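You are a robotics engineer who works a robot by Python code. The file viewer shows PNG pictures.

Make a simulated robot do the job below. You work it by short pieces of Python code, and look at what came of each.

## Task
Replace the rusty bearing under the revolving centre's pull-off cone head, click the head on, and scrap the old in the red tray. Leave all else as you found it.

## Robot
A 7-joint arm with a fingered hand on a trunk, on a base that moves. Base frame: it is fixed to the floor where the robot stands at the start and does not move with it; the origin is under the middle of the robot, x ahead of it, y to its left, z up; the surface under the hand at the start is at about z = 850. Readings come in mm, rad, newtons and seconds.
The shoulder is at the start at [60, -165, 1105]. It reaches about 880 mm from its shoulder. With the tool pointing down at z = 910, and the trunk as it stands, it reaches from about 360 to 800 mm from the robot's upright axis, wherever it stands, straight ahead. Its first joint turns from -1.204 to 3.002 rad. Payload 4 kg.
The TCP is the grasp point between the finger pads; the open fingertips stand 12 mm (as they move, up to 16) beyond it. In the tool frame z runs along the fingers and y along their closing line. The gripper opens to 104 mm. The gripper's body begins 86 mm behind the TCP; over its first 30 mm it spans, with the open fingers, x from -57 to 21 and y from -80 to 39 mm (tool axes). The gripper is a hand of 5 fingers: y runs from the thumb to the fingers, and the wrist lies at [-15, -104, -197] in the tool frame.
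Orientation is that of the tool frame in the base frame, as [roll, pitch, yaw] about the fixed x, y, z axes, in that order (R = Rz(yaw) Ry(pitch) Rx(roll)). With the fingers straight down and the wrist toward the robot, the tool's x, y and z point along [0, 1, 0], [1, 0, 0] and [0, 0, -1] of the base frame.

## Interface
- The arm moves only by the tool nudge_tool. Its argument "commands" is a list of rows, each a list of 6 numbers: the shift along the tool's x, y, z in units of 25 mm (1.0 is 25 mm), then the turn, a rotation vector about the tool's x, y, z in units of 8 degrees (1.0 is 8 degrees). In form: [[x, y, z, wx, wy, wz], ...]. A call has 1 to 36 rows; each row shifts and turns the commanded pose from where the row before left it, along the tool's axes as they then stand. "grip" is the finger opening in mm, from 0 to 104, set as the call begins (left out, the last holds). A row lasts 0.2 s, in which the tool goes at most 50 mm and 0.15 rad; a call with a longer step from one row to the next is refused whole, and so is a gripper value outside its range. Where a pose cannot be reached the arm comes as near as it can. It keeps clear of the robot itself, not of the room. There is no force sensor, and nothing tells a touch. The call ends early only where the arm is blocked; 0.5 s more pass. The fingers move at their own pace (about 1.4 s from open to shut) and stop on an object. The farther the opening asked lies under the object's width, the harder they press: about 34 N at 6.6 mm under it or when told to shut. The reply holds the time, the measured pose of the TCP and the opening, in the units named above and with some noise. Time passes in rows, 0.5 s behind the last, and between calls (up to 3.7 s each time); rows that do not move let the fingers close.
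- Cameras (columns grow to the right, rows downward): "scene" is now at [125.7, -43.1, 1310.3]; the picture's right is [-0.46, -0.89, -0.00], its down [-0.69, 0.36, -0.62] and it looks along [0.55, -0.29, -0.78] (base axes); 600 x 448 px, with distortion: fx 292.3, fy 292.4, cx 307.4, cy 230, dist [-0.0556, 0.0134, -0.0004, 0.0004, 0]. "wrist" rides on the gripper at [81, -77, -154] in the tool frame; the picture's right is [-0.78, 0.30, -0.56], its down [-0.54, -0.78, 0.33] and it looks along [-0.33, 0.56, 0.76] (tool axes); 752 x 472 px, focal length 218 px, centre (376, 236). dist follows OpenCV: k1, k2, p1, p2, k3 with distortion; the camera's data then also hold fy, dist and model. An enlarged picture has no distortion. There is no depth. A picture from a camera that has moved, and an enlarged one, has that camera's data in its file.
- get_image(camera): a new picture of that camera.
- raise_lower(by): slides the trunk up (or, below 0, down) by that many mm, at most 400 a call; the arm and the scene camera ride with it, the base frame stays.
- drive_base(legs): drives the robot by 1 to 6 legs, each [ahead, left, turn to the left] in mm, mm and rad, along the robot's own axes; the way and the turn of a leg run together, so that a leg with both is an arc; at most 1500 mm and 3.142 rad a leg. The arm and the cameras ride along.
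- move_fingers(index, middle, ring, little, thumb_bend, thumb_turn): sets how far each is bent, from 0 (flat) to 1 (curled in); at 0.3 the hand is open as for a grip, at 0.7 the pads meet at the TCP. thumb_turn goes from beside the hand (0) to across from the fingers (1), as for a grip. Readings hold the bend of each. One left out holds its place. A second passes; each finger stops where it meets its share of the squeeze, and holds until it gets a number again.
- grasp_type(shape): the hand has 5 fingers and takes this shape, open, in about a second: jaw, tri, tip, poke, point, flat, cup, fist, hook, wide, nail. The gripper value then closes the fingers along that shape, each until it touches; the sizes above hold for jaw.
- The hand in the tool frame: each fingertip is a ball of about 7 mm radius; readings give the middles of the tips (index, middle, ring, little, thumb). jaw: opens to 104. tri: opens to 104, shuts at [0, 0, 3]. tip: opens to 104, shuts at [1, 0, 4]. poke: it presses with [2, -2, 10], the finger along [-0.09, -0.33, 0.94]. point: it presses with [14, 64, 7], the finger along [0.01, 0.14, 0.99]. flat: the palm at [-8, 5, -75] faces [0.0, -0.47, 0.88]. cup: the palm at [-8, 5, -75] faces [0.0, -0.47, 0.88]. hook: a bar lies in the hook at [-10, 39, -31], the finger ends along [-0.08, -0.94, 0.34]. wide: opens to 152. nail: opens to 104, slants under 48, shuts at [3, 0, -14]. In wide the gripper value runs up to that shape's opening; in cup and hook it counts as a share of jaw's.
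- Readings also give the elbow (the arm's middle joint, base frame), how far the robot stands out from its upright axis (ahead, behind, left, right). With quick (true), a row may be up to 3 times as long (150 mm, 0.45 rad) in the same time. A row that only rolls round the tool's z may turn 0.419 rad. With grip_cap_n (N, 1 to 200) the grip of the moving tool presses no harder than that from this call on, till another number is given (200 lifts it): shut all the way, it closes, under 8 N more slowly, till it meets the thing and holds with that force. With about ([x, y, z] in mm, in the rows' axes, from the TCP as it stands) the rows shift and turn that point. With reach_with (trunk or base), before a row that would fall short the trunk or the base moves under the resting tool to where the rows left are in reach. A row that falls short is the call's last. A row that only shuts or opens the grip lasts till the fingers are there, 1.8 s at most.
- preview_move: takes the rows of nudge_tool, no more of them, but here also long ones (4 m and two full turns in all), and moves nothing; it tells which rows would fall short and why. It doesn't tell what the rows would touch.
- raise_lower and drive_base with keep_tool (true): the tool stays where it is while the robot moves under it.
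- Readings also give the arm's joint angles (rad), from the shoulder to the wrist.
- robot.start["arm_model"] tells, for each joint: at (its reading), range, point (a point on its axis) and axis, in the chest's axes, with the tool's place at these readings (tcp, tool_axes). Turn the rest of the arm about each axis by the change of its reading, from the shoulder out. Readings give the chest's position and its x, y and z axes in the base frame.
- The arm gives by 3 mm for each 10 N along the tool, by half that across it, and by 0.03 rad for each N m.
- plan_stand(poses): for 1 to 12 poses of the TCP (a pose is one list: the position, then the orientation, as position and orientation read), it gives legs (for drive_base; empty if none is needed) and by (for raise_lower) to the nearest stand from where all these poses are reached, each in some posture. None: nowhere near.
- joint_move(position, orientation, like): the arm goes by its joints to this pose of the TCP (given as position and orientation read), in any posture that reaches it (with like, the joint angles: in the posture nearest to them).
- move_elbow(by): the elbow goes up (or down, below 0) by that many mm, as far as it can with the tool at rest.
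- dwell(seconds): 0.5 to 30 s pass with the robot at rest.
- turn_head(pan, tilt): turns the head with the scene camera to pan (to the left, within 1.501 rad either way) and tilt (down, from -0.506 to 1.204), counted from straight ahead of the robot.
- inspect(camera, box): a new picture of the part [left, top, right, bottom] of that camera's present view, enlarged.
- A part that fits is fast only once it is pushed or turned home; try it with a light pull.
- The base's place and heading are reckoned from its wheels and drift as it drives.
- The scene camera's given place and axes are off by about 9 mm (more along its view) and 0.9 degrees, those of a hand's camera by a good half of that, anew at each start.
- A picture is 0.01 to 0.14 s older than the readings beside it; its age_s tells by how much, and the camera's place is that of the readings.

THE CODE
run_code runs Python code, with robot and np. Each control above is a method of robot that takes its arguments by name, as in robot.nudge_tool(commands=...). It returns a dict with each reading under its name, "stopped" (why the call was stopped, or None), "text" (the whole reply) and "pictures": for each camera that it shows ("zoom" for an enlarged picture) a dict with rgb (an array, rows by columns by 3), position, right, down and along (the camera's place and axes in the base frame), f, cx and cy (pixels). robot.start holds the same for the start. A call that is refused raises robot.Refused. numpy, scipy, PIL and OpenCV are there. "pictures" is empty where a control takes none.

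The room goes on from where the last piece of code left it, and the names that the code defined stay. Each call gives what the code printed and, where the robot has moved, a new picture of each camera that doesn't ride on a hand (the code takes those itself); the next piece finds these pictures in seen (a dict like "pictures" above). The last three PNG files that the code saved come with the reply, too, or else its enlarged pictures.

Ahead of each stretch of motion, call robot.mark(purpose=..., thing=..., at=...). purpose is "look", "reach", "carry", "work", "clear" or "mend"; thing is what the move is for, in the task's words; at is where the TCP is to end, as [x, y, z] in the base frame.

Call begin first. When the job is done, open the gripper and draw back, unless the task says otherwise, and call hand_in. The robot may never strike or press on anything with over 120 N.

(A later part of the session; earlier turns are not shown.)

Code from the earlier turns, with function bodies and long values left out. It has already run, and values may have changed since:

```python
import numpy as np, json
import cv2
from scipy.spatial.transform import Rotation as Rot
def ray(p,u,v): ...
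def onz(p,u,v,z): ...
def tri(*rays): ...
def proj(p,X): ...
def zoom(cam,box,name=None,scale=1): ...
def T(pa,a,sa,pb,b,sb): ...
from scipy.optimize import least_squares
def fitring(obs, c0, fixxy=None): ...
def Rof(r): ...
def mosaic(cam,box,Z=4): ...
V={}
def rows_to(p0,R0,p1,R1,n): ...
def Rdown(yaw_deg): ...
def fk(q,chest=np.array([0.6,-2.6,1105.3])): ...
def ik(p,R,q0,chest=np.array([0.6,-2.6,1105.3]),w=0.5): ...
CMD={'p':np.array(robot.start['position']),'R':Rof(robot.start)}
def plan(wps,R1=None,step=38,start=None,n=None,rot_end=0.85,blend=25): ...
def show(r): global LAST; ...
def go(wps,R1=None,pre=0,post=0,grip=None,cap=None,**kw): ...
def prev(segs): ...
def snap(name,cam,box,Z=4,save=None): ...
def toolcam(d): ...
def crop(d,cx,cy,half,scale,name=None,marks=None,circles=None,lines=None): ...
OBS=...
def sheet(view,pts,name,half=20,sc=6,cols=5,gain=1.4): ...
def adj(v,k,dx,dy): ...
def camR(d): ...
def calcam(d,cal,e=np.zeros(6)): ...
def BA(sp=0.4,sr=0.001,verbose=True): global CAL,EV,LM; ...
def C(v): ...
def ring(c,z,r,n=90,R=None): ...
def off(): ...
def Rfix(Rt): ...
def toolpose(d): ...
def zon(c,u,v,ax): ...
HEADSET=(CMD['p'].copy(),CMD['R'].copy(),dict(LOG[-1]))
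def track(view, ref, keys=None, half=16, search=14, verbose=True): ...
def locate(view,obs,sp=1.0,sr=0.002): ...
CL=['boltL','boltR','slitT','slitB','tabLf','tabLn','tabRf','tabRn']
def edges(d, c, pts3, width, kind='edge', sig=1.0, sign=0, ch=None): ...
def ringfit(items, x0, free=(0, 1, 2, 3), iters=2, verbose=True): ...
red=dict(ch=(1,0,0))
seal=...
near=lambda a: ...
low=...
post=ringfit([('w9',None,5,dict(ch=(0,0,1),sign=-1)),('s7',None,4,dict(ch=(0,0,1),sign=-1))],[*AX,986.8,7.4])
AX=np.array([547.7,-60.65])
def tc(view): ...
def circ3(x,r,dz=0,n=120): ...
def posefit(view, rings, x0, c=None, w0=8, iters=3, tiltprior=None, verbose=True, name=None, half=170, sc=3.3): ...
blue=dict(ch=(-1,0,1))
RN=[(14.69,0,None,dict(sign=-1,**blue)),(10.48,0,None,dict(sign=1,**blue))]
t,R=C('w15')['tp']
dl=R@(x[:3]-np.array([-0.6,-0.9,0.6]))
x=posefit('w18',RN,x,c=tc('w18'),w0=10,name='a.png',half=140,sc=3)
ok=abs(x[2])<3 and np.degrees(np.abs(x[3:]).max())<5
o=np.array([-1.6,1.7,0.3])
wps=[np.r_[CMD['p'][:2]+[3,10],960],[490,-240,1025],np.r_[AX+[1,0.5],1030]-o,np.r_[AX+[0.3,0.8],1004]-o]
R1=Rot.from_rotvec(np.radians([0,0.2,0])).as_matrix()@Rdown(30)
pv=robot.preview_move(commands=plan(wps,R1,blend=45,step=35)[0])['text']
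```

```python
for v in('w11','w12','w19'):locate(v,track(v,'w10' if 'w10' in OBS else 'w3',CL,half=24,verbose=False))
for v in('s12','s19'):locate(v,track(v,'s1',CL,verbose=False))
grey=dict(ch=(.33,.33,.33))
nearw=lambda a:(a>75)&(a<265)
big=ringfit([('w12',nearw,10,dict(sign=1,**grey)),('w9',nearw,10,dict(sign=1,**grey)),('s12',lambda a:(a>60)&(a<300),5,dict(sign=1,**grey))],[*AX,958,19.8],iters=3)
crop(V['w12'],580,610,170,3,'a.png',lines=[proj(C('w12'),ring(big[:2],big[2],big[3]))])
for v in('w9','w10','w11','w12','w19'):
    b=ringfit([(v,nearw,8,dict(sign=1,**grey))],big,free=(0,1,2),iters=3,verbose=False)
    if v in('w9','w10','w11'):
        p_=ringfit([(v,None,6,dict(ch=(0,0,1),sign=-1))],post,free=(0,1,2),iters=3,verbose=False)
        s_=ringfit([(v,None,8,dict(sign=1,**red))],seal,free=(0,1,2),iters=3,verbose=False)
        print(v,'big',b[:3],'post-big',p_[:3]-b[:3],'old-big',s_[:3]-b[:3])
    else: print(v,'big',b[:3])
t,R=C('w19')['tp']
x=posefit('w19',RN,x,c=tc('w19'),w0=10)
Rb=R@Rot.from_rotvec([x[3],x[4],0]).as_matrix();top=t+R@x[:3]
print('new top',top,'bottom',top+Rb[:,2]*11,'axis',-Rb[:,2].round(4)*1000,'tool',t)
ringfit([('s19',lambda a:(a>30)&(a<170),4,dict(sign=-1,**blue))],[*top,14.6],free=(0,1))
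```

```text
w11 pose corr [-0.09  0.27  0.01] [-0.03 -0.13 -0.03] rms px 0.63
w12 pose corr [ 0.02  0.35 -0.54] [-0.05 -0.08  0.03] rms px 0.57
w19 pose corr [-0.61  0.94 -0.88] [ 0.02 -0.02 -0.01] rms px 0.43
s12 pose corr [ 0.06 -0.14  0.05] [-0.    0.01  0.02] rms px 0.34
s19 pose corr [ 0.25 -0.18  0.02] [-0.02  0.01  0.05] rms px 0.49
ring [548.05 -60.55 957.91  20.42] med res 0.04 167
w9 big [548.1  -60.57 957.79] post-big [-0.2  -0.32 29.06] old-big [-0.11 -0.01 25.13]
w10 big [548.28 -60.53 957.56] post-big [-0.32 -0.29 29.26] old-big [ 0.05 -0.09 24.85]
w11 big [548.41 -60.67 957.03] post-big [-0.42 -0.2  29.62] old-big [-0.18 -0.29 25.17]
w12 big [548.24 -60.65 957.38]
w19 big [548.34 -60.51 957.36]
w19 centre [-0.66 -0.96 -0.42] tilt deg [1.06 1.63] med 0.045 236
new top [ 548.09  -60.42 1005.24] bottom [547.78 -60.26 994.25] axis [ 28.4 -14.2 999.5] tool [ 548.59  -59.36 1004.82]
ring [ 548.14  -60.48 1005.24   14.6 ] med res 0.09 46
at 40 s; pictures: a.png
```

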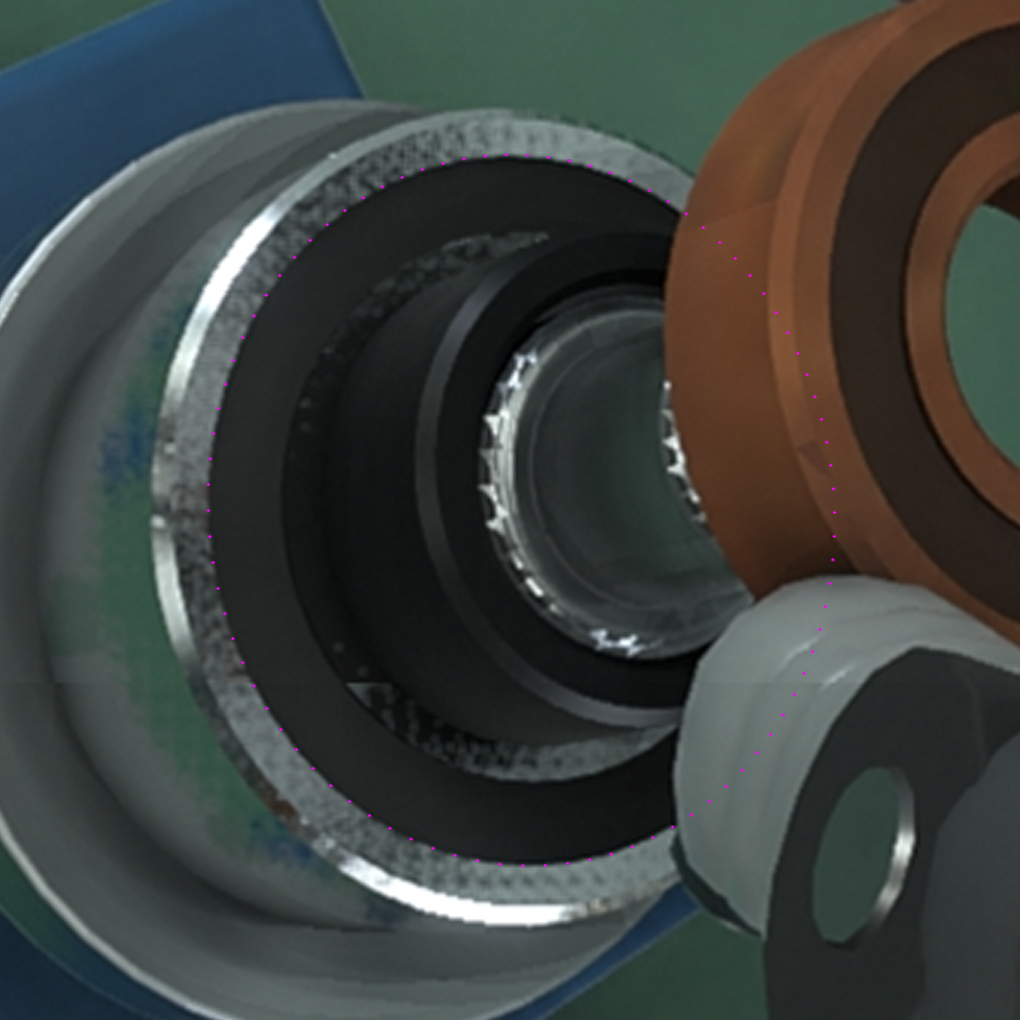

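```python
def align(axis_up,pivot,tool_t,target):
    # commanded pose that makes axis_up vertical and brings pivot to target
    w=np.cross(axis_up,[0,0,1]);Q=Rot.from_rotvec(w).as_matrix()
    newt=target+Q@(tool_t-pivot)
    return CMD['p']+(newt-tool_t),Q@CMD['R']
robot.mark(purpose='carry',thing='spare bearing',at=[548.7,-60,982])
p1,R1=align(-Rb[:,2],top+Rb[:,2]*11,t,np.array([548.1,-60.7,989.0]))
r=go([p1],R1,n=2,rot_end=1)
def meas_new(v,x0,name=None):
    snap(v,'wrist',[250,190,440,380],6,name)
    locate(v,track(v,'w3',CL,half=24,verbose=False))
    b=ringfit([(v,nearw,8,dict(sign=1,**grey))],big,free=(0,1,2),iters=3,verbose=False)
    t,R=C(v)['tp'];x=posefit(v,RN,x0,c=tc(v),w0=12)
    Rb=R@Rot.from_rotvec([x[3],x[4],0]).as_matrix();top=t+R@x[:3];bot=top+Rb[:,2]*11
    ref=b[:3]+[-0.2,-0.25,0]
    print('top-ref',top-ref,'(seated z 25.1) bottom-ref',bot-ref,'(post top z 29.3) tilt deg',np.degrees(-Rb[:2,2]))
    return x,t,Rb,top,bot,ref
x,t,Rb,top,bot,ref=meas_new('w20',x,'a.png')
```

```text
t 40.8 stopped None pos [549.2, -60.0, 999.3] err [-0.42  1.84  0.84] rot err [0.08 0.17 0.27] grip 27.1
 tips [[8.8, 17.9, 4.2], [-9.4, 18.4, 4.1], [-24.6, -4.1, -65.1], [-37.4, -4.6, -70.6], [-0.4, -23.3, 1.7]] bend [0.62, 0.61, 1.0, 1.0, 0.57, 1.0]
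 q [-0.827, 2.464, 0.904, 1.922, -1.52, 0.717, -2.449] chest [1.8, -2.3, 1105.9]
w20 pose corr [-0.63  0.35  0.14] [ 0.01 -0.08 -0.06] rms px 0.45
w20 centre [-0.68 -0.95 -0.41] tilt deg [0.93 1.58] med 0.045 238
top-ref [ 0.05 -0.07 42.17] (seated z 25.1) bottom-ref [-0.01 -0.03 31.17] (post top z 29.3) tilt deg [ 0.28 -0.19]
at 41 s; pictures: scene, a.png
```

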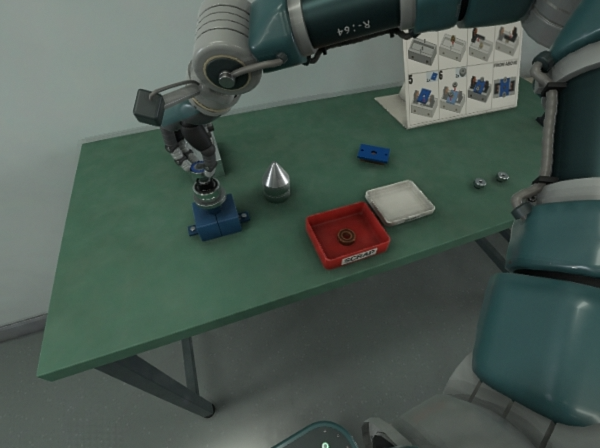

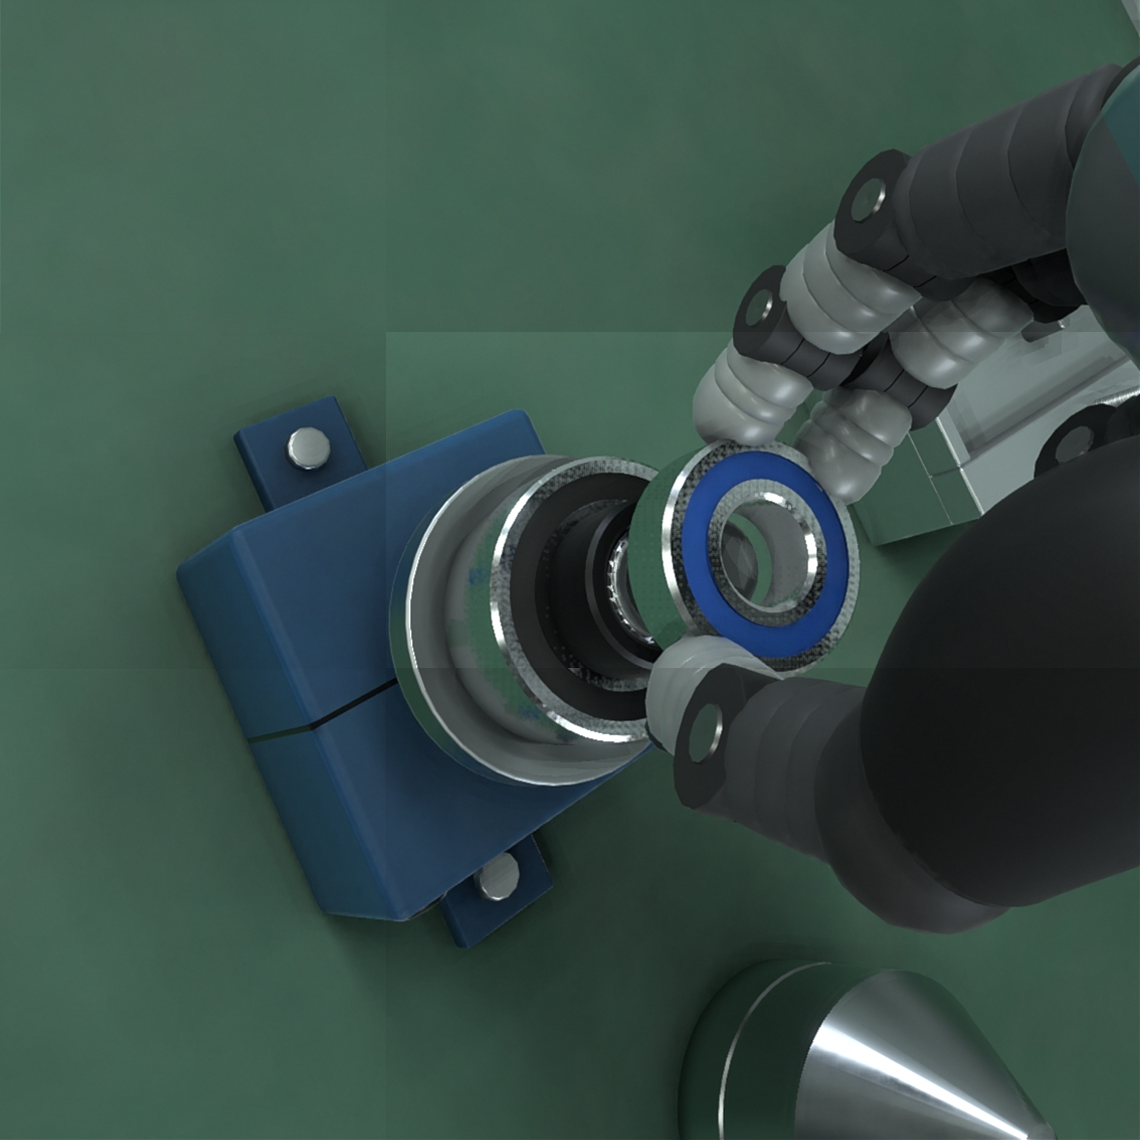

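```python
robot.mark(purpose='work',thing='spare bearing',at=[549,-60,981])
r=go([CMD['p']+[0,0,-7]],n=3)
x,t,Rb,top,bot,ref=meas_new('w21',x,'a.png')
if (bot-ref)[2]<26.5 and np.degrees(np.abs(Rb[:2,2]).max())<3:
    dz=25.1-(top-ref)[2]-1.5
    r=go([CMD['p']+[0,0,dz]],n=4)
    x,t,Rb,top,bot,ref=meas_new('w22',x,'b.png')
    s=snap('s22','scene',[160,110,270,250],6,'c.png');s['twin']='w22'
```

```text
t 41.6 stopped None pos [548.8, -61.4, 992.7] err [-0.82  0.44  1.24] rot err [0.03 0.15 0.33] grip 27.1
 tips [[8.8, 17.9, 4.2], [-9.4, 18.4, 4.1], [-24.6, -4.1, -65.1], [-37.4, -4.6, -70.6], [-0.4, -23.3, 1.7]] bend [0.62, 0.61, 1.0, 1.0, 0.57, 1.0]
 q [-0.834, 2.466, 0.894, 1.925, -1.538, 0.705, -2.438] chest [1.6, -2.0, 1105.8]
w21 pose corr [0.07 1.51 0.01] [ 0.   -0.08 -0.07] rms px 0.47
w21 centre [-0.62 -1.04 -0.38] tilt deg [0.72 2.71] med 0.058 239
top-ref [ 0.29 -0.16 35.31] (seated z 25.1) bottom-ref [ 0.16  0.07 24.31] (post top z 29.3) tilt deg [ 0.71 -1.21]
t 42.7 stopped None pos [547.4, -59.4, 982.3] err [-2.22  2.44  2.55] rot err [ 0.07 -0.03  0.45] grip 27.1
 tips [[8.8, 17.9, 4.2], [-9.4, 18.4, 4.1], [-24.6, -4.1, -65.1], [-37.4, -4.6, -70.6], [-0.4, -23.3, 1.7]] bend [0.62, 0.61, 1.0, 1.0, 0.57, 1.0]
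 q [-0.848, 2.47, 0.878, 1.936, -1.578, 0.682, -2.405] chest [1.4, -2.1, 1105.9]
w22 pose corr [ 0.89 -0.48 -0.22] [-0.07 -0.25  0.  ] rms px 0.49
w22 centre [-0.78 -0.91 -0.5 ] tilt deg [0.91 1.83] med 0.044 240
top-ref [-0.26 -0.19 25.6 ] (seated z 25.1) bottom-ref [-0.29 -0.11 14.6 ] (post top z 29.3) tilt deg [ 0.17 -0.41]
at 43 s; pictures: scene, a.png, b.png, c.png
```

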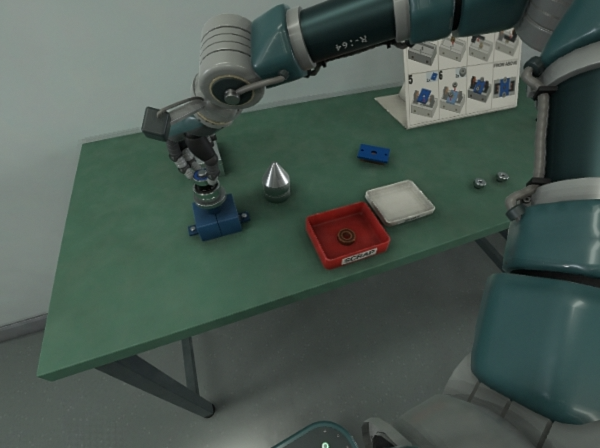

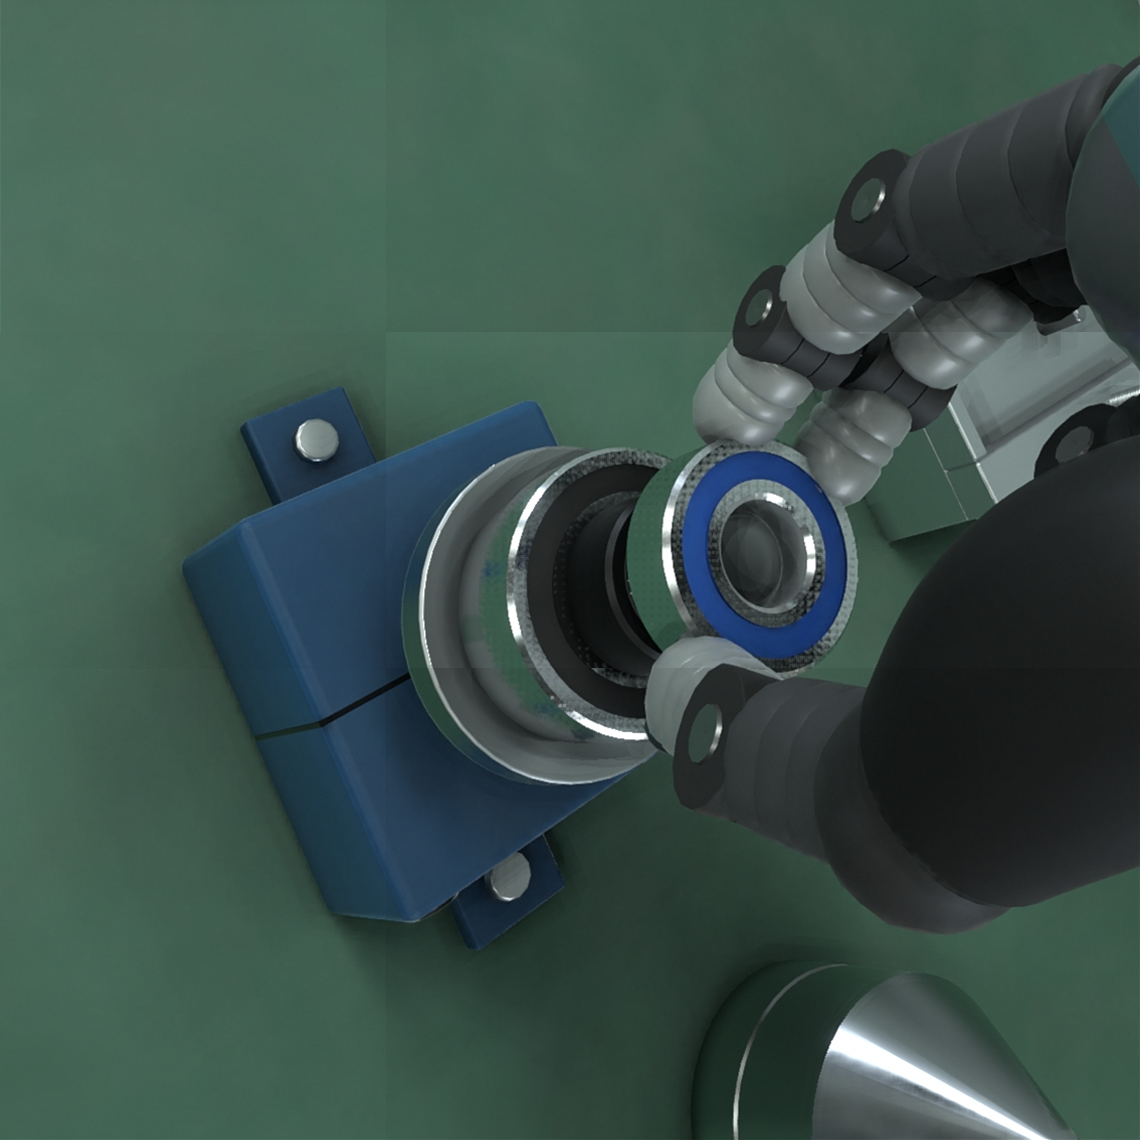

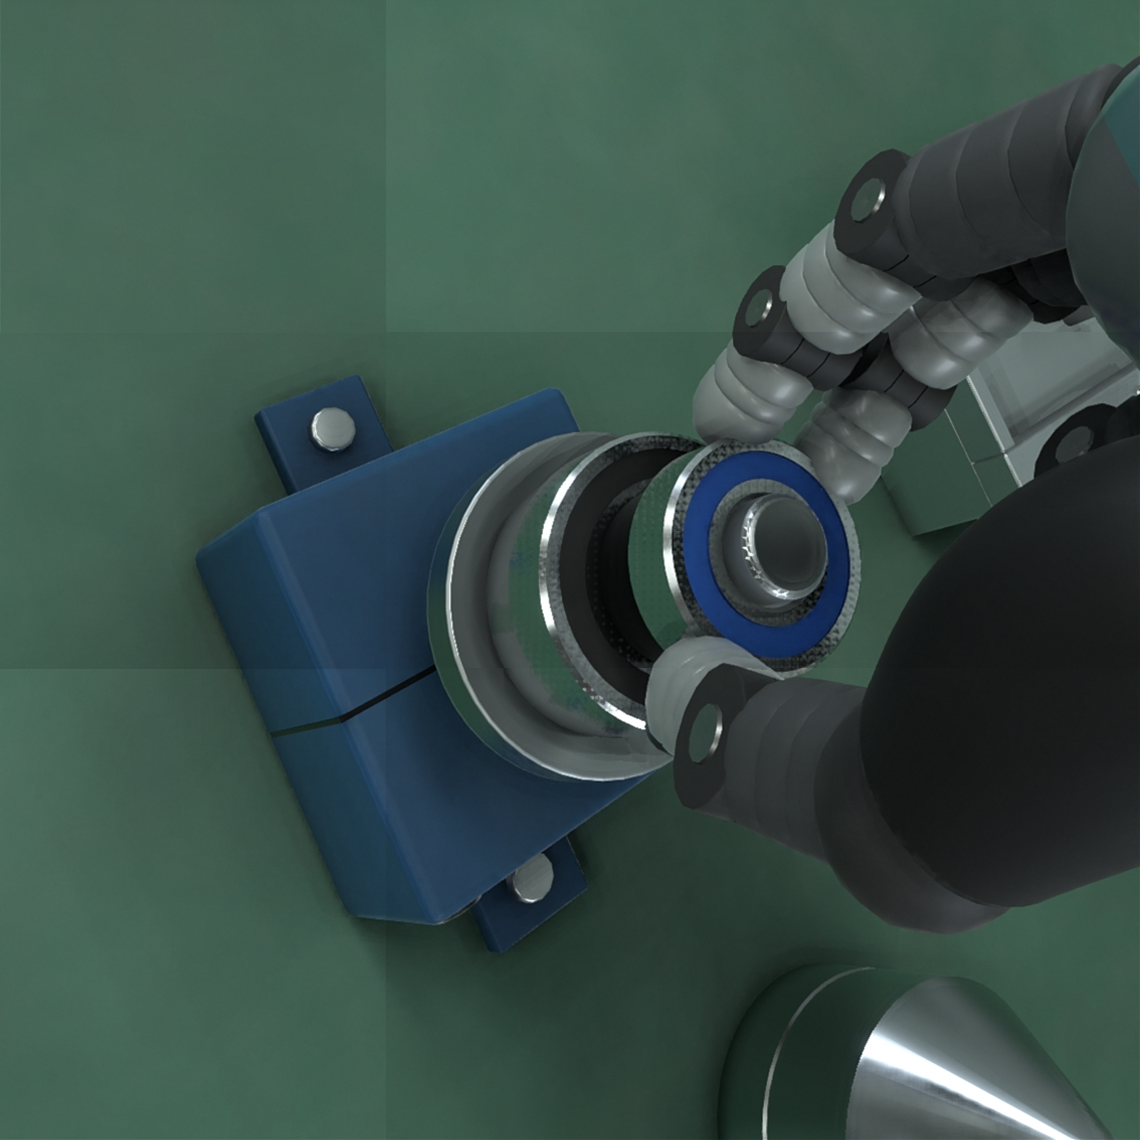

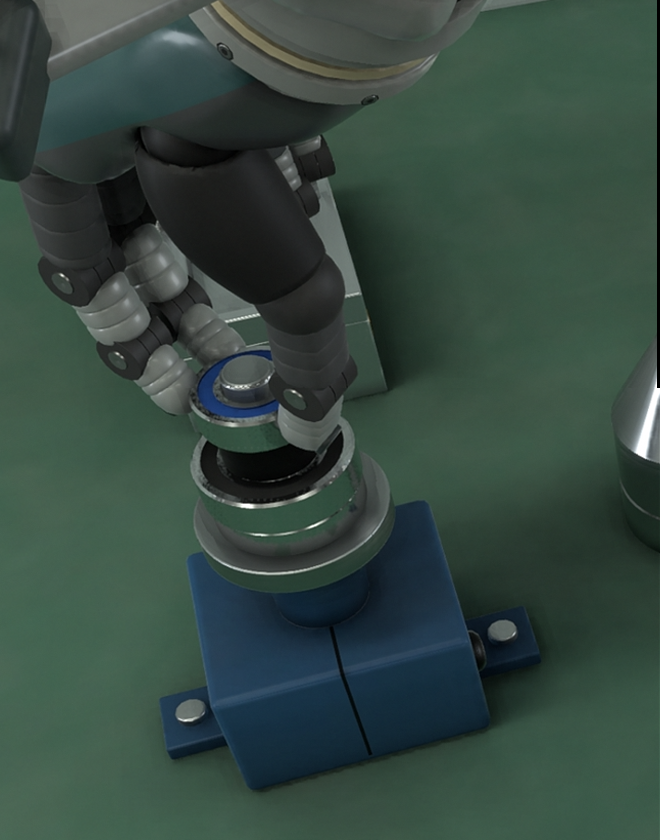

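```python
r=go([CMD['p']+[0,0,-2]],n=1)
x,t,Rb,top,bot,ref=meas_new('w23',x)
```

```text
t 43.0 stopped None pos [547.7, -59.3, 982.0] err [-1.92  2.54  4.25] rot err [ 0.07 -0.03  0.45] grip 27.2
 tips [[8.8, 17.9, 4.2], [-9.4, 18.4, 4.1], [-24.6, -4.1, -65.1], [-37.4, -4.6, -70.6], [-0.4, -23.3, 1.7]] bend [0.62, 0.61, 1.0, 1.0, 0.57, 1.0]
 q [-0.85, 2.471, 0.878, 1.934, -1.58, 0.681, -2.405] chest [1.8, -1.9, 1105.6]
w23 pose corr [ 1.   -0.43 -0.18] [-0.06 -0.13 -0.01] rms px 0.46
w23 centre [-0.86 -1.05 -0.74] tilt deg [1.07 1.65] med 0.047 240
top-ref [-0.44 -0.13 26.07] (seated z 25.1) bottom-ref [-0.49 -0.09 15.07] (post top z 29.3) tilt deg [ 0.29 -0.19]
at 43 s; pictures: scene, 344_zoom.png, 345_zoom.png, 346_zoom.png
```

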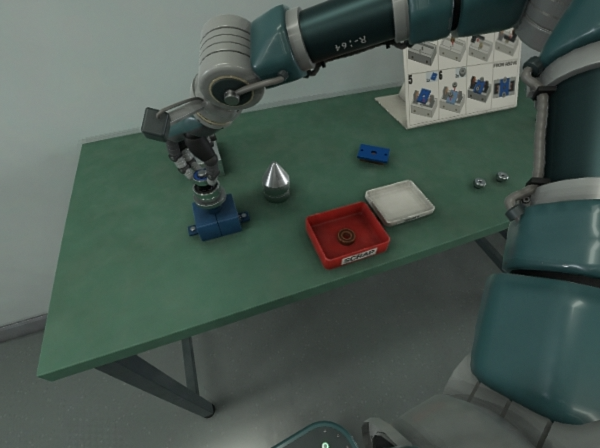

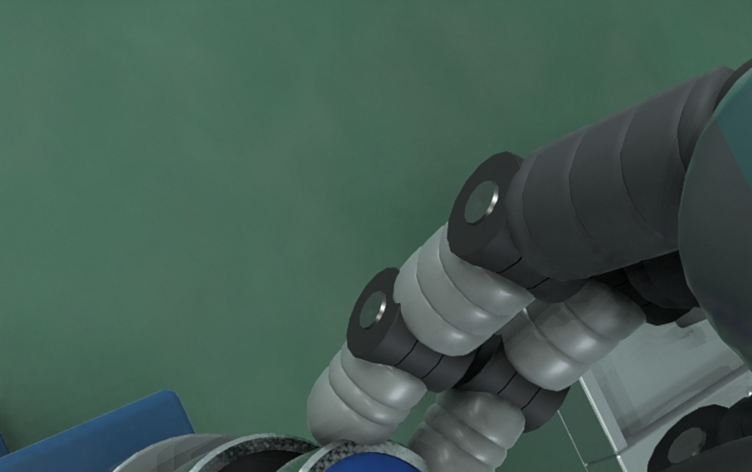

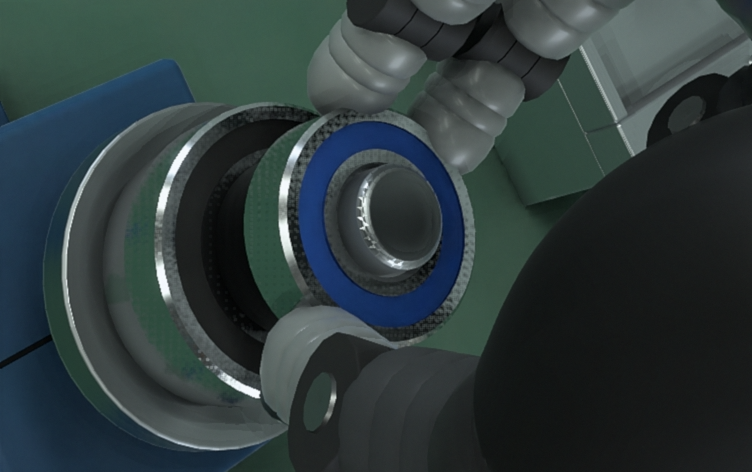

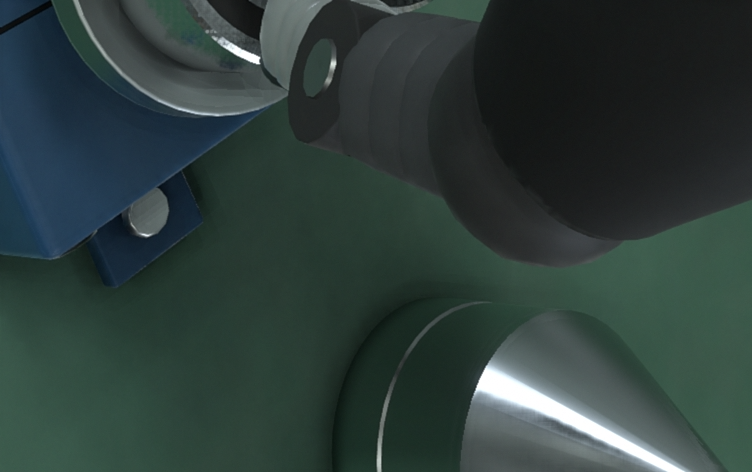

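```python
robot.mark(purpose='clear',thing='spare bearing',at=[548,-60,1020])
r=robot.nudge_tool(commands=[[0]*6],grip=78,grip_cap_n=200);show(r)
x,t,Rb,top,bot,ref=meas_new('w24',x+[0,0,-3,0,0],'a.png')
p_=ringfit([('w24',None,6,dict(ch=(0,0,1),sign=-1))],post,free=(0,1,2),iters=3)
s=snap('s24','scene',[160,110,320,250],6);s['twin']='w24';locate('s24',track('s24','s1',CL,verbose=False))
ringfit([('s24',lambda a:(a>20)&(a<200),4,dict(sign=-1,**blue))],[*seal[:3],14.6],free=(1,2))
print('old was',seal)
crop(V['s24'],265,420,120,4,'b.png',lines=[proj(C('s24'),ring(seal[:2],seal[2],14.69,40)),proj(C('s24'),ring(low[:2],low[2],low[3],40))])
# head model from the seated views
ax=np.array([548.1,-60.75])
hw=lambda a:(a>95)&(a<250)
for v in('w1','w2','w3'):
    cb=ringfit([(v,hw,7,dict(ch=(1,-1,1),sign=-1))],[*ax,983.5,29],free=(2,3),verbose=False)
    r1=ringfit([(v,hw,7,dict(kind='ridge'))],[*ax,956.5,29],free=(2,3),verbose=False)
    print(v,cb,r1)
```

```text
t 44.9 stopped None pos [549.2, -60.2, 978.6] err [-0.42  1.64  0.85] rot err [0.01 0.07 0.39] grip 77.4
 tips [[9.2, 46.8, 4.0], [-9.2, 45.7, 4.1], [-24.8, -5.3, -55.8], [-36.0, -9.0, -61.7], [0.5, -46.4, 3.7]] bend [0.4, 0.4, 0.96, 0.96, 0.4, 0.99]
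 q [-0.852, 2.471, 0.874, 1.936, -1.583, 0.677, -2.403] chest [3.0, -2.8, 1105.7]
w24 pose corr [ 0.19 -0.01 -0.03] [-0.02 -0.06  0.04] rms px 0.38
w24 centre [-0.27 -1.09 -3.67] tilt deg [0.6  1.19] med 0.041 240
top-ref [ 0.32 -0.2  24.84] (seated z 25.1) bottom-ref [ 0.36 -0.2  13.84] (post top z 29.3) tilt deg [-0.22  0.02]
ring [548.5  -60.9  986.07   7.53] med res 0.03 89
s24 pose corr [ 0.35 -0.24 -0.12] [0.02 0.01 0.01] rms px 0.48
ring [547.78 -61.   983.09  14.6 ] med res 0.08 60
old was [547.78 -60.51 983.31  14.69]
w1 [548.1  -60.75 982.23  28.88] [548.1  -60.75 955.39  28.89]
w2 [548.1  -60.75 982.42  29.04] [548.1  -60.75 954.54  28.76]
w3 [548.1  -60.75 982.39  29.01] [548.1  -60.75 954.69  28.76]
at 45 s; pictures: scene, a.png, b.png
```

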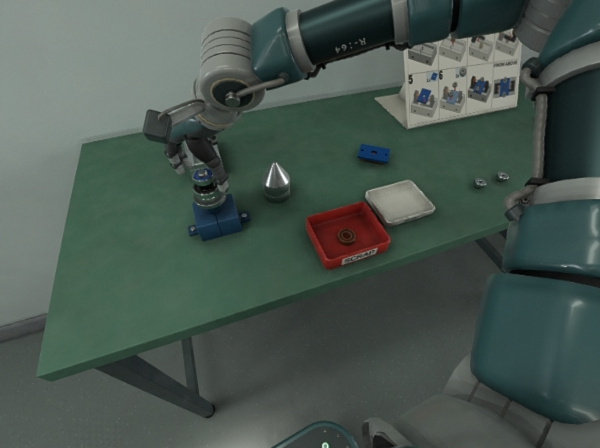

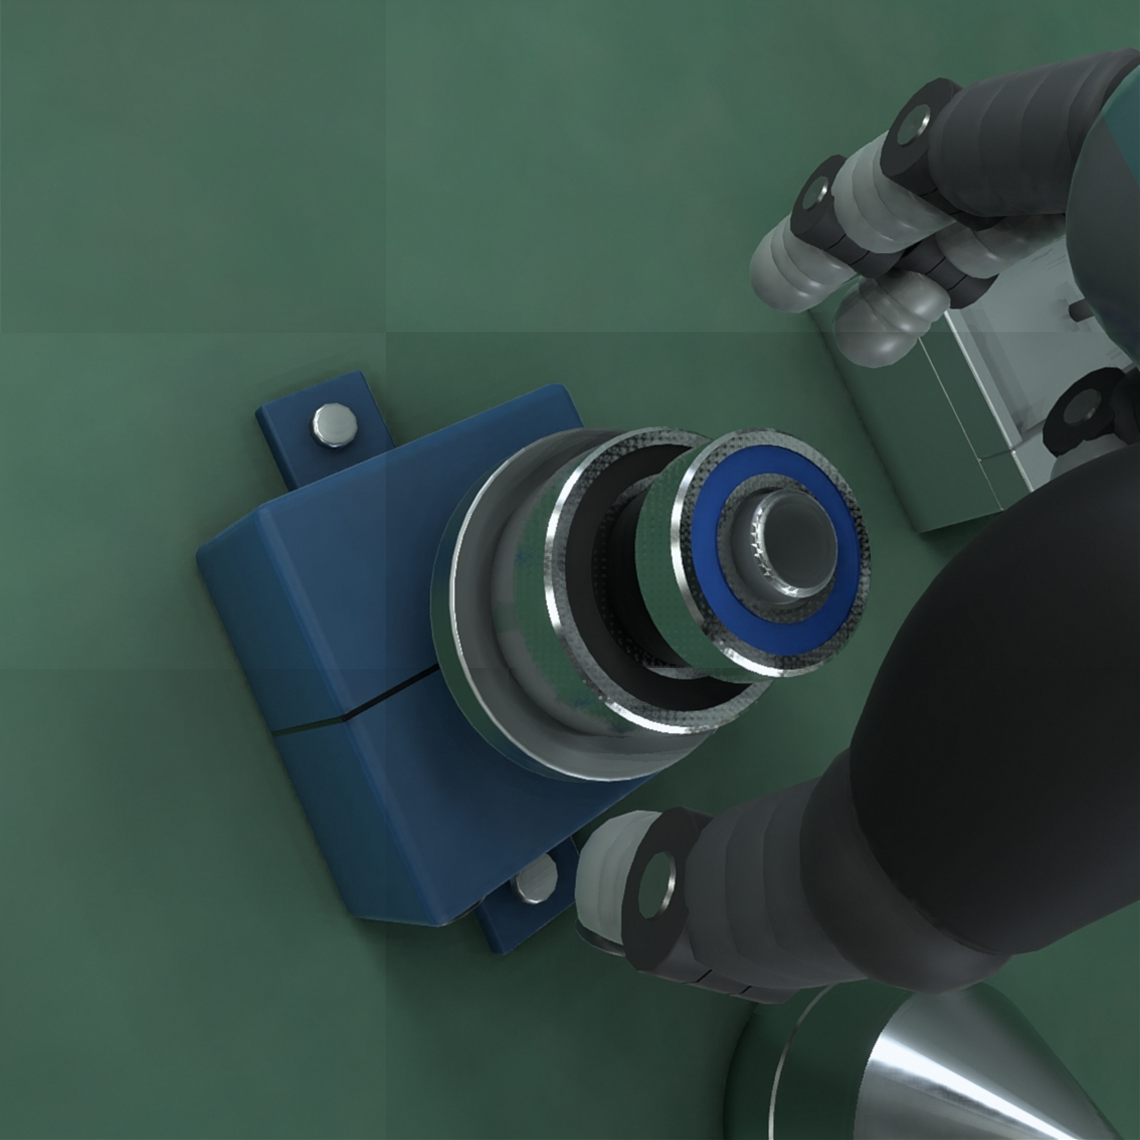

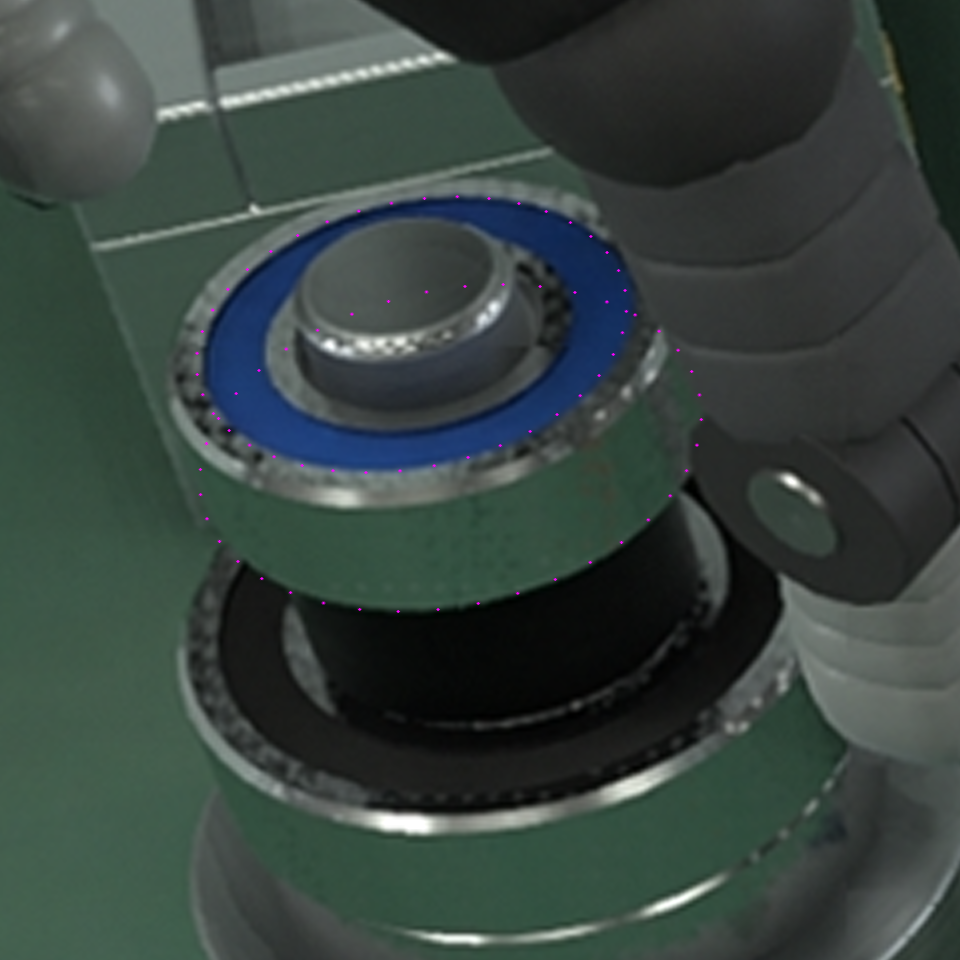

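```python
for v in('w2','w3'):
    tp=ringfit([(v,lambda a:(a>60)&(a<300),5,dict(sign=1,**grey))],[*ax,1025.1,2.2],free=(0,1,3))
crop(V['w3'],850,580,50,8,'a.png',lines=[proj(C('w3'),ring(tp[:2],tp[2],tp[3],30))])
def headfit(view,tipuv,x0,name=None,w0=12,verbose=True):
    c=C(view);x=np.array(x0,float)
    rings=[(29.0,0,lambda a:(a>95)&(a<215),dict(ch=(1,-1,1),sign=-1)),(28.76,-27.75,lambda a:(a>95)&(a<225),dict(kind='ridge'))]
    # start with the tip on its ray
    o,dd=ray(c,*tipuv);T=x[:3]+Rot.from_rotvec([x[3],x[4],0]).apply([0,0,42.7]);x[:3]+=o+dd*((T-o)@dd)-T
    for it in range(4):
        obs=[]
        for r_,dz,mask,kw in rings:
            e,s_=edges(V[view],c,circ3(x,r_,dz),max(3,w0/1.7**it),**kw);mk=mask(np.arange(120)*3);obs.append((r_,dz,e[mk&(s_>0.3*np.median(s_[mk]))]))
        def res(x):
            Rr=Rot.from_rotvec([x[3],x[4],0]).as_matrix();out=[]
            for r_,dz,e in obs:
                D=(np.array(c['along'])+np.outer((e[:,0]-c['cx'])/c['f'],c['right'])+np.outer((e[:,1]-c['cy'])/c['f'],c['down']))@Rr
                o=Rr.T@(c['position']-x[:3]);X=o+D*((dz-o[2])/D[:,2])[:,None];out.append(np.hypot(X[:,0],X[:,1])-r_)
            out+=[(proj(c,x[:3]+Rr[:,2]*42.7)[0]-tipuv)*0.13]*8
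            return np.concatenate(out)
        s=least_squares(res,x,loss='soft_l1',f_scale=0.1,x_scale=[1,1,1,.02,.02]);x=s.x
    up=Rot.from_rotvec([x[3],x[4],0]).as_matrix()[:,2];t,R=c['tp']
    if verbose:print(view,'cone base',x[:3],'lean deg',np.degrees(up[:2]),'rim',x[:3]-45.5*up,'| in tool',R.T@(x[:3]-t),np.degrees((R.T@up)[:2]),'med',np.median(np.abs(s.fun)).round(3))
    if name:
        u,v=proj(c,x[:3])[0];crop(V[view],u,v,c['f']*0.26,2*1088/c['f'],name,lines=[proj(c,circ3(x,r_,dz,60)) for r_,dz in((29,0),(28.76,-27.75),(29,-45.5),(tp[3],42.7))])
    return x,up
def findtip(view,guess,ref='w3',refuv=None,search=22):
    refuv=refuv or OBS['w3']['tip'];s=V[view]['f']/V[ref]['f'];h=int(24*s)
    g=cv2.cvtColor(V[view]['rgb'],cv2.COLOR_RGB2GRAY).astype(np.float32);gr=cv2.cvtColor(V[ref]['rgb'],cv2.COLOR_RGB2GRAY).astype(np.float32)
    g=np.minimum(g,90);gr=np.minimum(gr,90)
    t=cv2.warpAffine(gr,np.array([[1/s,0,refuv[0]-h/s],[0,1/s,refuv[1]-h/s]]),(2*h+1,2*h+1),flags=cv2.INTER_LINEAR|cv2.WARP_INVERSE_MAP)
    mask=cv2.circle(np.zeros_like(t),(h,h),h,1,-1)
    u,v=np.round(guess).astype(int);m=cv2.matchTemplate(g[v-h-search:v+h+search+1,u-h-search:u+h+search+1],t,cv2.TM_CCOEFF_NORMED,mask=mask)
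    j,i=np.unravel_index(np.nanargmax(m),m.shape);i=min(max(i,1),2*search-1);j=min(max(j,1),2*search-1)
    di=(m[j,i-1]-m[j,i+1])/(2*(m[j,i-1]-2*m[j,i]+m[j,i+1]));dj=(m[j-1,i]-m[j+1,i])/(2*(m[j-1,i]-2*m[j,i]+m[j+1,i]))
    return np.array([u+i+di-search,v+j+dj-search]),m[j,i]
locate('w4',track('w4','w3',CL,half=20,verbose=False))
for v in('w2','w3','w4','w5','w6','w7','w8'):
    t,R=C(v)['tp'];x0=t+R@np.array([0,0,-7.5]);uv,sc_=findtip(v,proj(C(v),x0+[0,0,42.7])[0],search=30)
    xh,up=headfit(v,uv,[*x0,0,0],name={'w5':'b.png','w8':'c.png'}.get(v));print('   tip score',round(float(sc_),2))
```

```text
ring [ 548.06  -60.78 1025.1     2.95] med res 0.03 76
ring [ 548.17  -60.7  1025.1     2.97] med res 0.03 73
w4 pose corr [2.   1.03 0.3 ] [-0.   -0.05  0.06] rms px 0.32
w2 cone base [548.01 -60.73 982.5 ] lean deg [0.03 0.07] rim [547.99 -60.78 937.  ] | in tool [-1.09  1.03 -7.7 ] [0.03 0.08] med 0.039
   tip score 0.62
w3 cone base [548.03 -60.69 982.59] lean deg [-0.07  0.01] rim [548.08 -60.7  937.09] | in tool [-0.57  1.58 -8.63] [-0.01 -0.13] med 0.038
   tip score 1.0
w4 cone base [ 547.18  -60.61 1003.15] lean deg [-0.02 -1.52] rim [547.2  -59.4  957.67] | in tool [ 0.31  0.4  -8.25] [-1.35 -0.72] med 0.036
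   tip score 0.81
w5 cone base [ 546.78  -61.06 1058.43] lean deg [ 0.29 -1.6 ] rim [ 546.55  -59.79 1012.94] | in tool [ 0.3   0.48 -8.04] [-1.53 -0.56] med 0.021
   tip score 0.86
w6 cone base [ 573.73 -203.04  899.25] lean deg [ 0.34 -1.89] rim [ 573.47 -201.54  853.78] | in tool [ 0.83  0.59 -7.98] [-1.87 -0.7 ] med 0.014
   tip score 0.8
w7 cone base [ 574.33 -201.12  897.12] lean deg [-0.18 -0.36] rim [ 574.48 -200.84  851.62] | in tool [ 1.07  0.9  -7.62] [-0.23 -0.26] med 0.038
   tip score 0.62
w8 cone base [ 575.45 -200.98  898.06] lean deg [-0.14  0.02] rim [ 575.57 -201.    852.56] | in tool [  1.28   1.83 -10.76] [ 0.11 -0.12] med 0.038
   tip score 0.91
at 45 s; pictures: a.png, b.png, c.png
```

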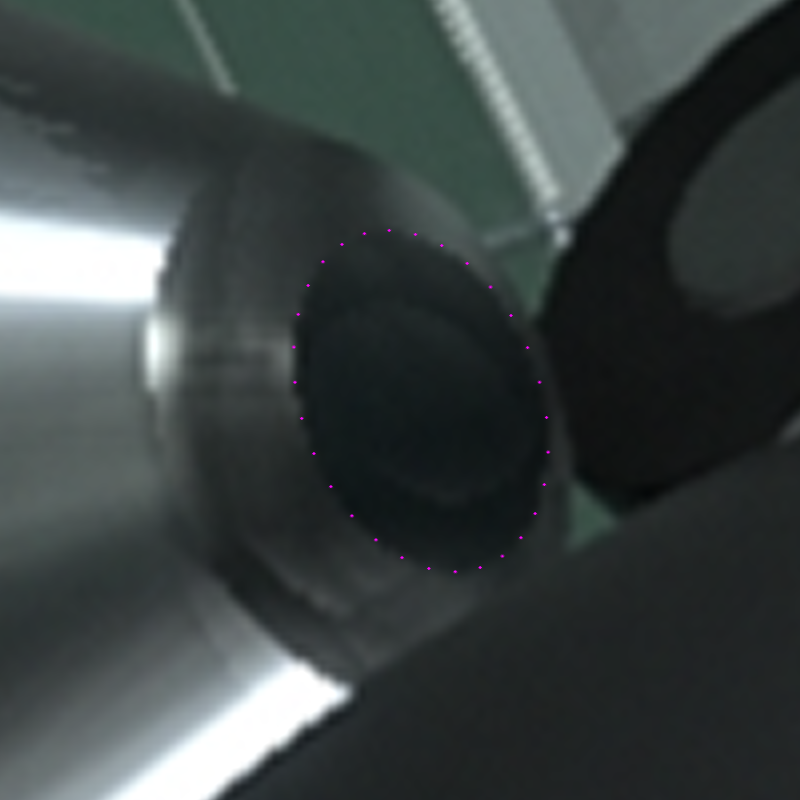

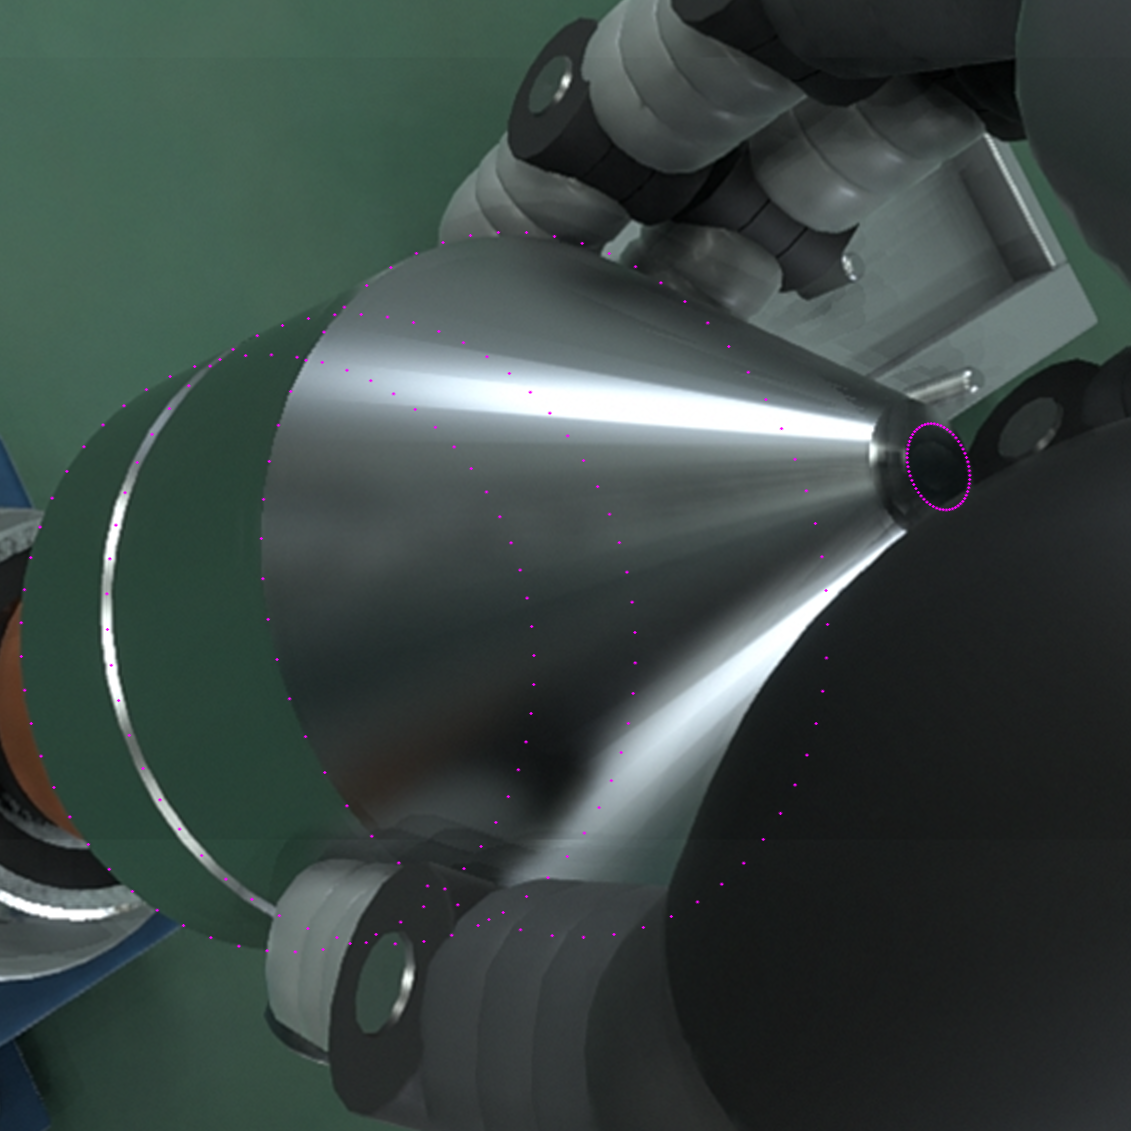

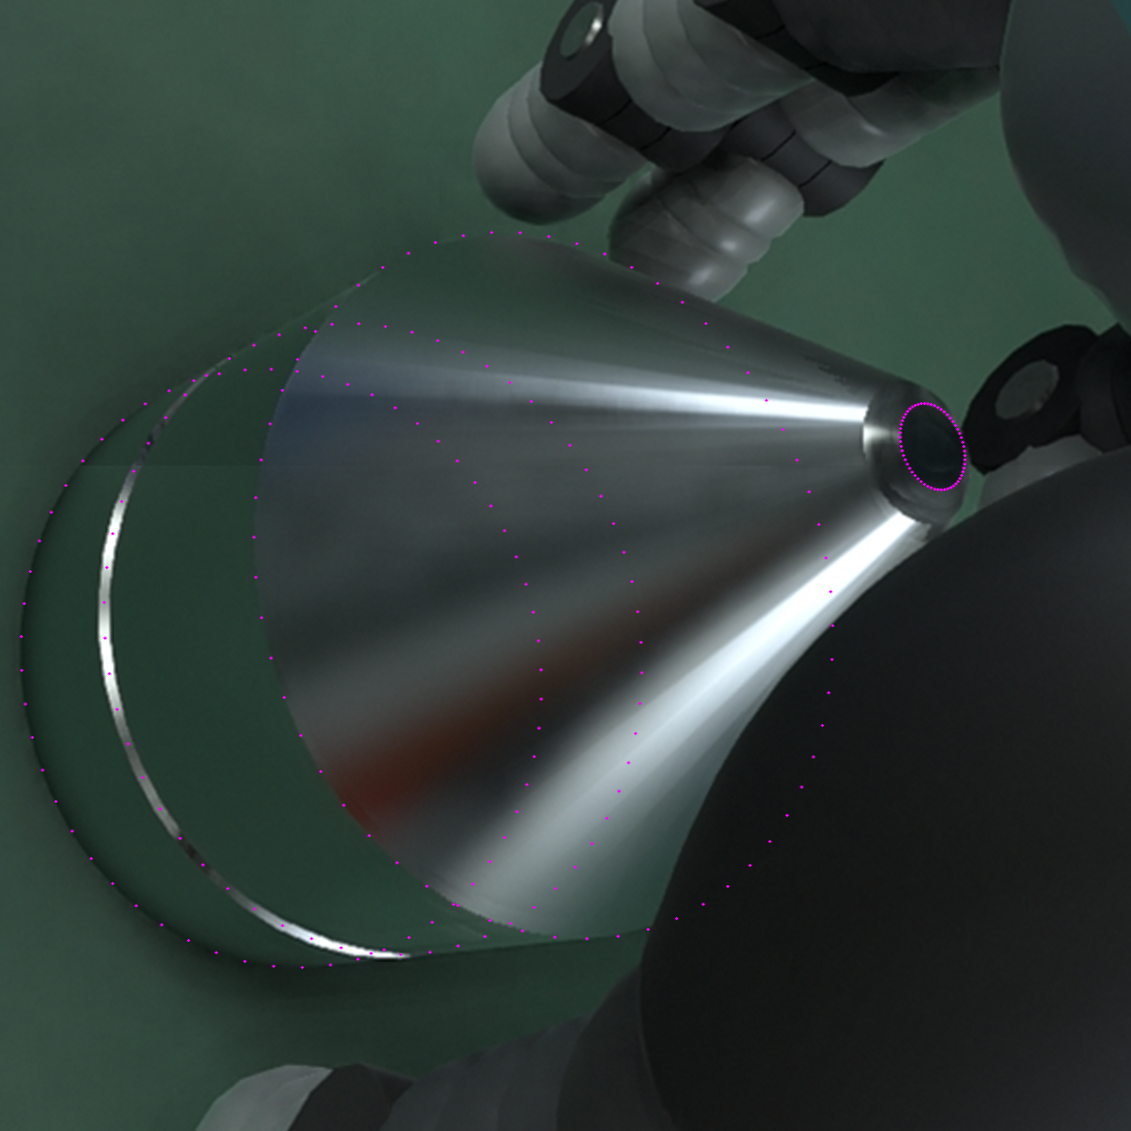

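```python
pH=HEADSET[0]+HEADSET[1]@np.array([1.0,1.3,-0.8]);print(pH)
robot.mark(purpose='reach',thing='cone head',at=[575.5,-201.5,888])
r=go([np.r_[CMD['p'][:2],1035],np.r_[pH[:2],1005],pH],HEADSET[1],blend=30,step=30)
def meas_head(v,name=None,loc=False,guess=(0.3,0.5,-10),box=[250,170,460,380]):
    snap(v,'wrist',box,5)
    if loc:locate(v,track(v,'w3',CL,half=20,verbose=False))
    t,R=C(v)['tp'];x0=t+R@np.array(guess);uv,sc_=findtip(v,proj(C(v),x0+[0,0,42.7])[0],search=40)
    xh,up=headfit(v,uv,[*x0,0,0],name=name);print('tip score',round(float(sc_),2));return xh,up,t,R
xh,up,t,R=meas_head('w25','a.png')
```

```text
[ 575.63 -204.48  887.8 ]
t 47.8 stopped None pos [575.0, -201.7, 888.7] err [-0.63  2.78  0.9 ] rot err [-0.2  -0.08  0.09] grip 77.4
 tips [[9.2, 46.8, 4.0], [-9.2, 45.7, 4.1], [-24.9, -7.1, -55.0], [-36.0, -9.0, -61.7], [0.5, -46.4, 3.7]] bend [0.4, 0.4, 0.95, 0.96, 0.4, 0.99]
 q [-0.974, 2.208, 0.71, 1.806, -1.475, 0.527, -2.88] chest [2.2, -3.1, 1105.3]
w25 cone base [ 576.59 -204.71  898.99] lean deg [ 4.36 -2.65] rim [ 573.13 -202.6   853.67] | in tool [ -3.41  -0.18 -10.29] [-4.52  2.21] med 0.12
tip score 0.59
at 48 s; pictures: scene, a.png
```

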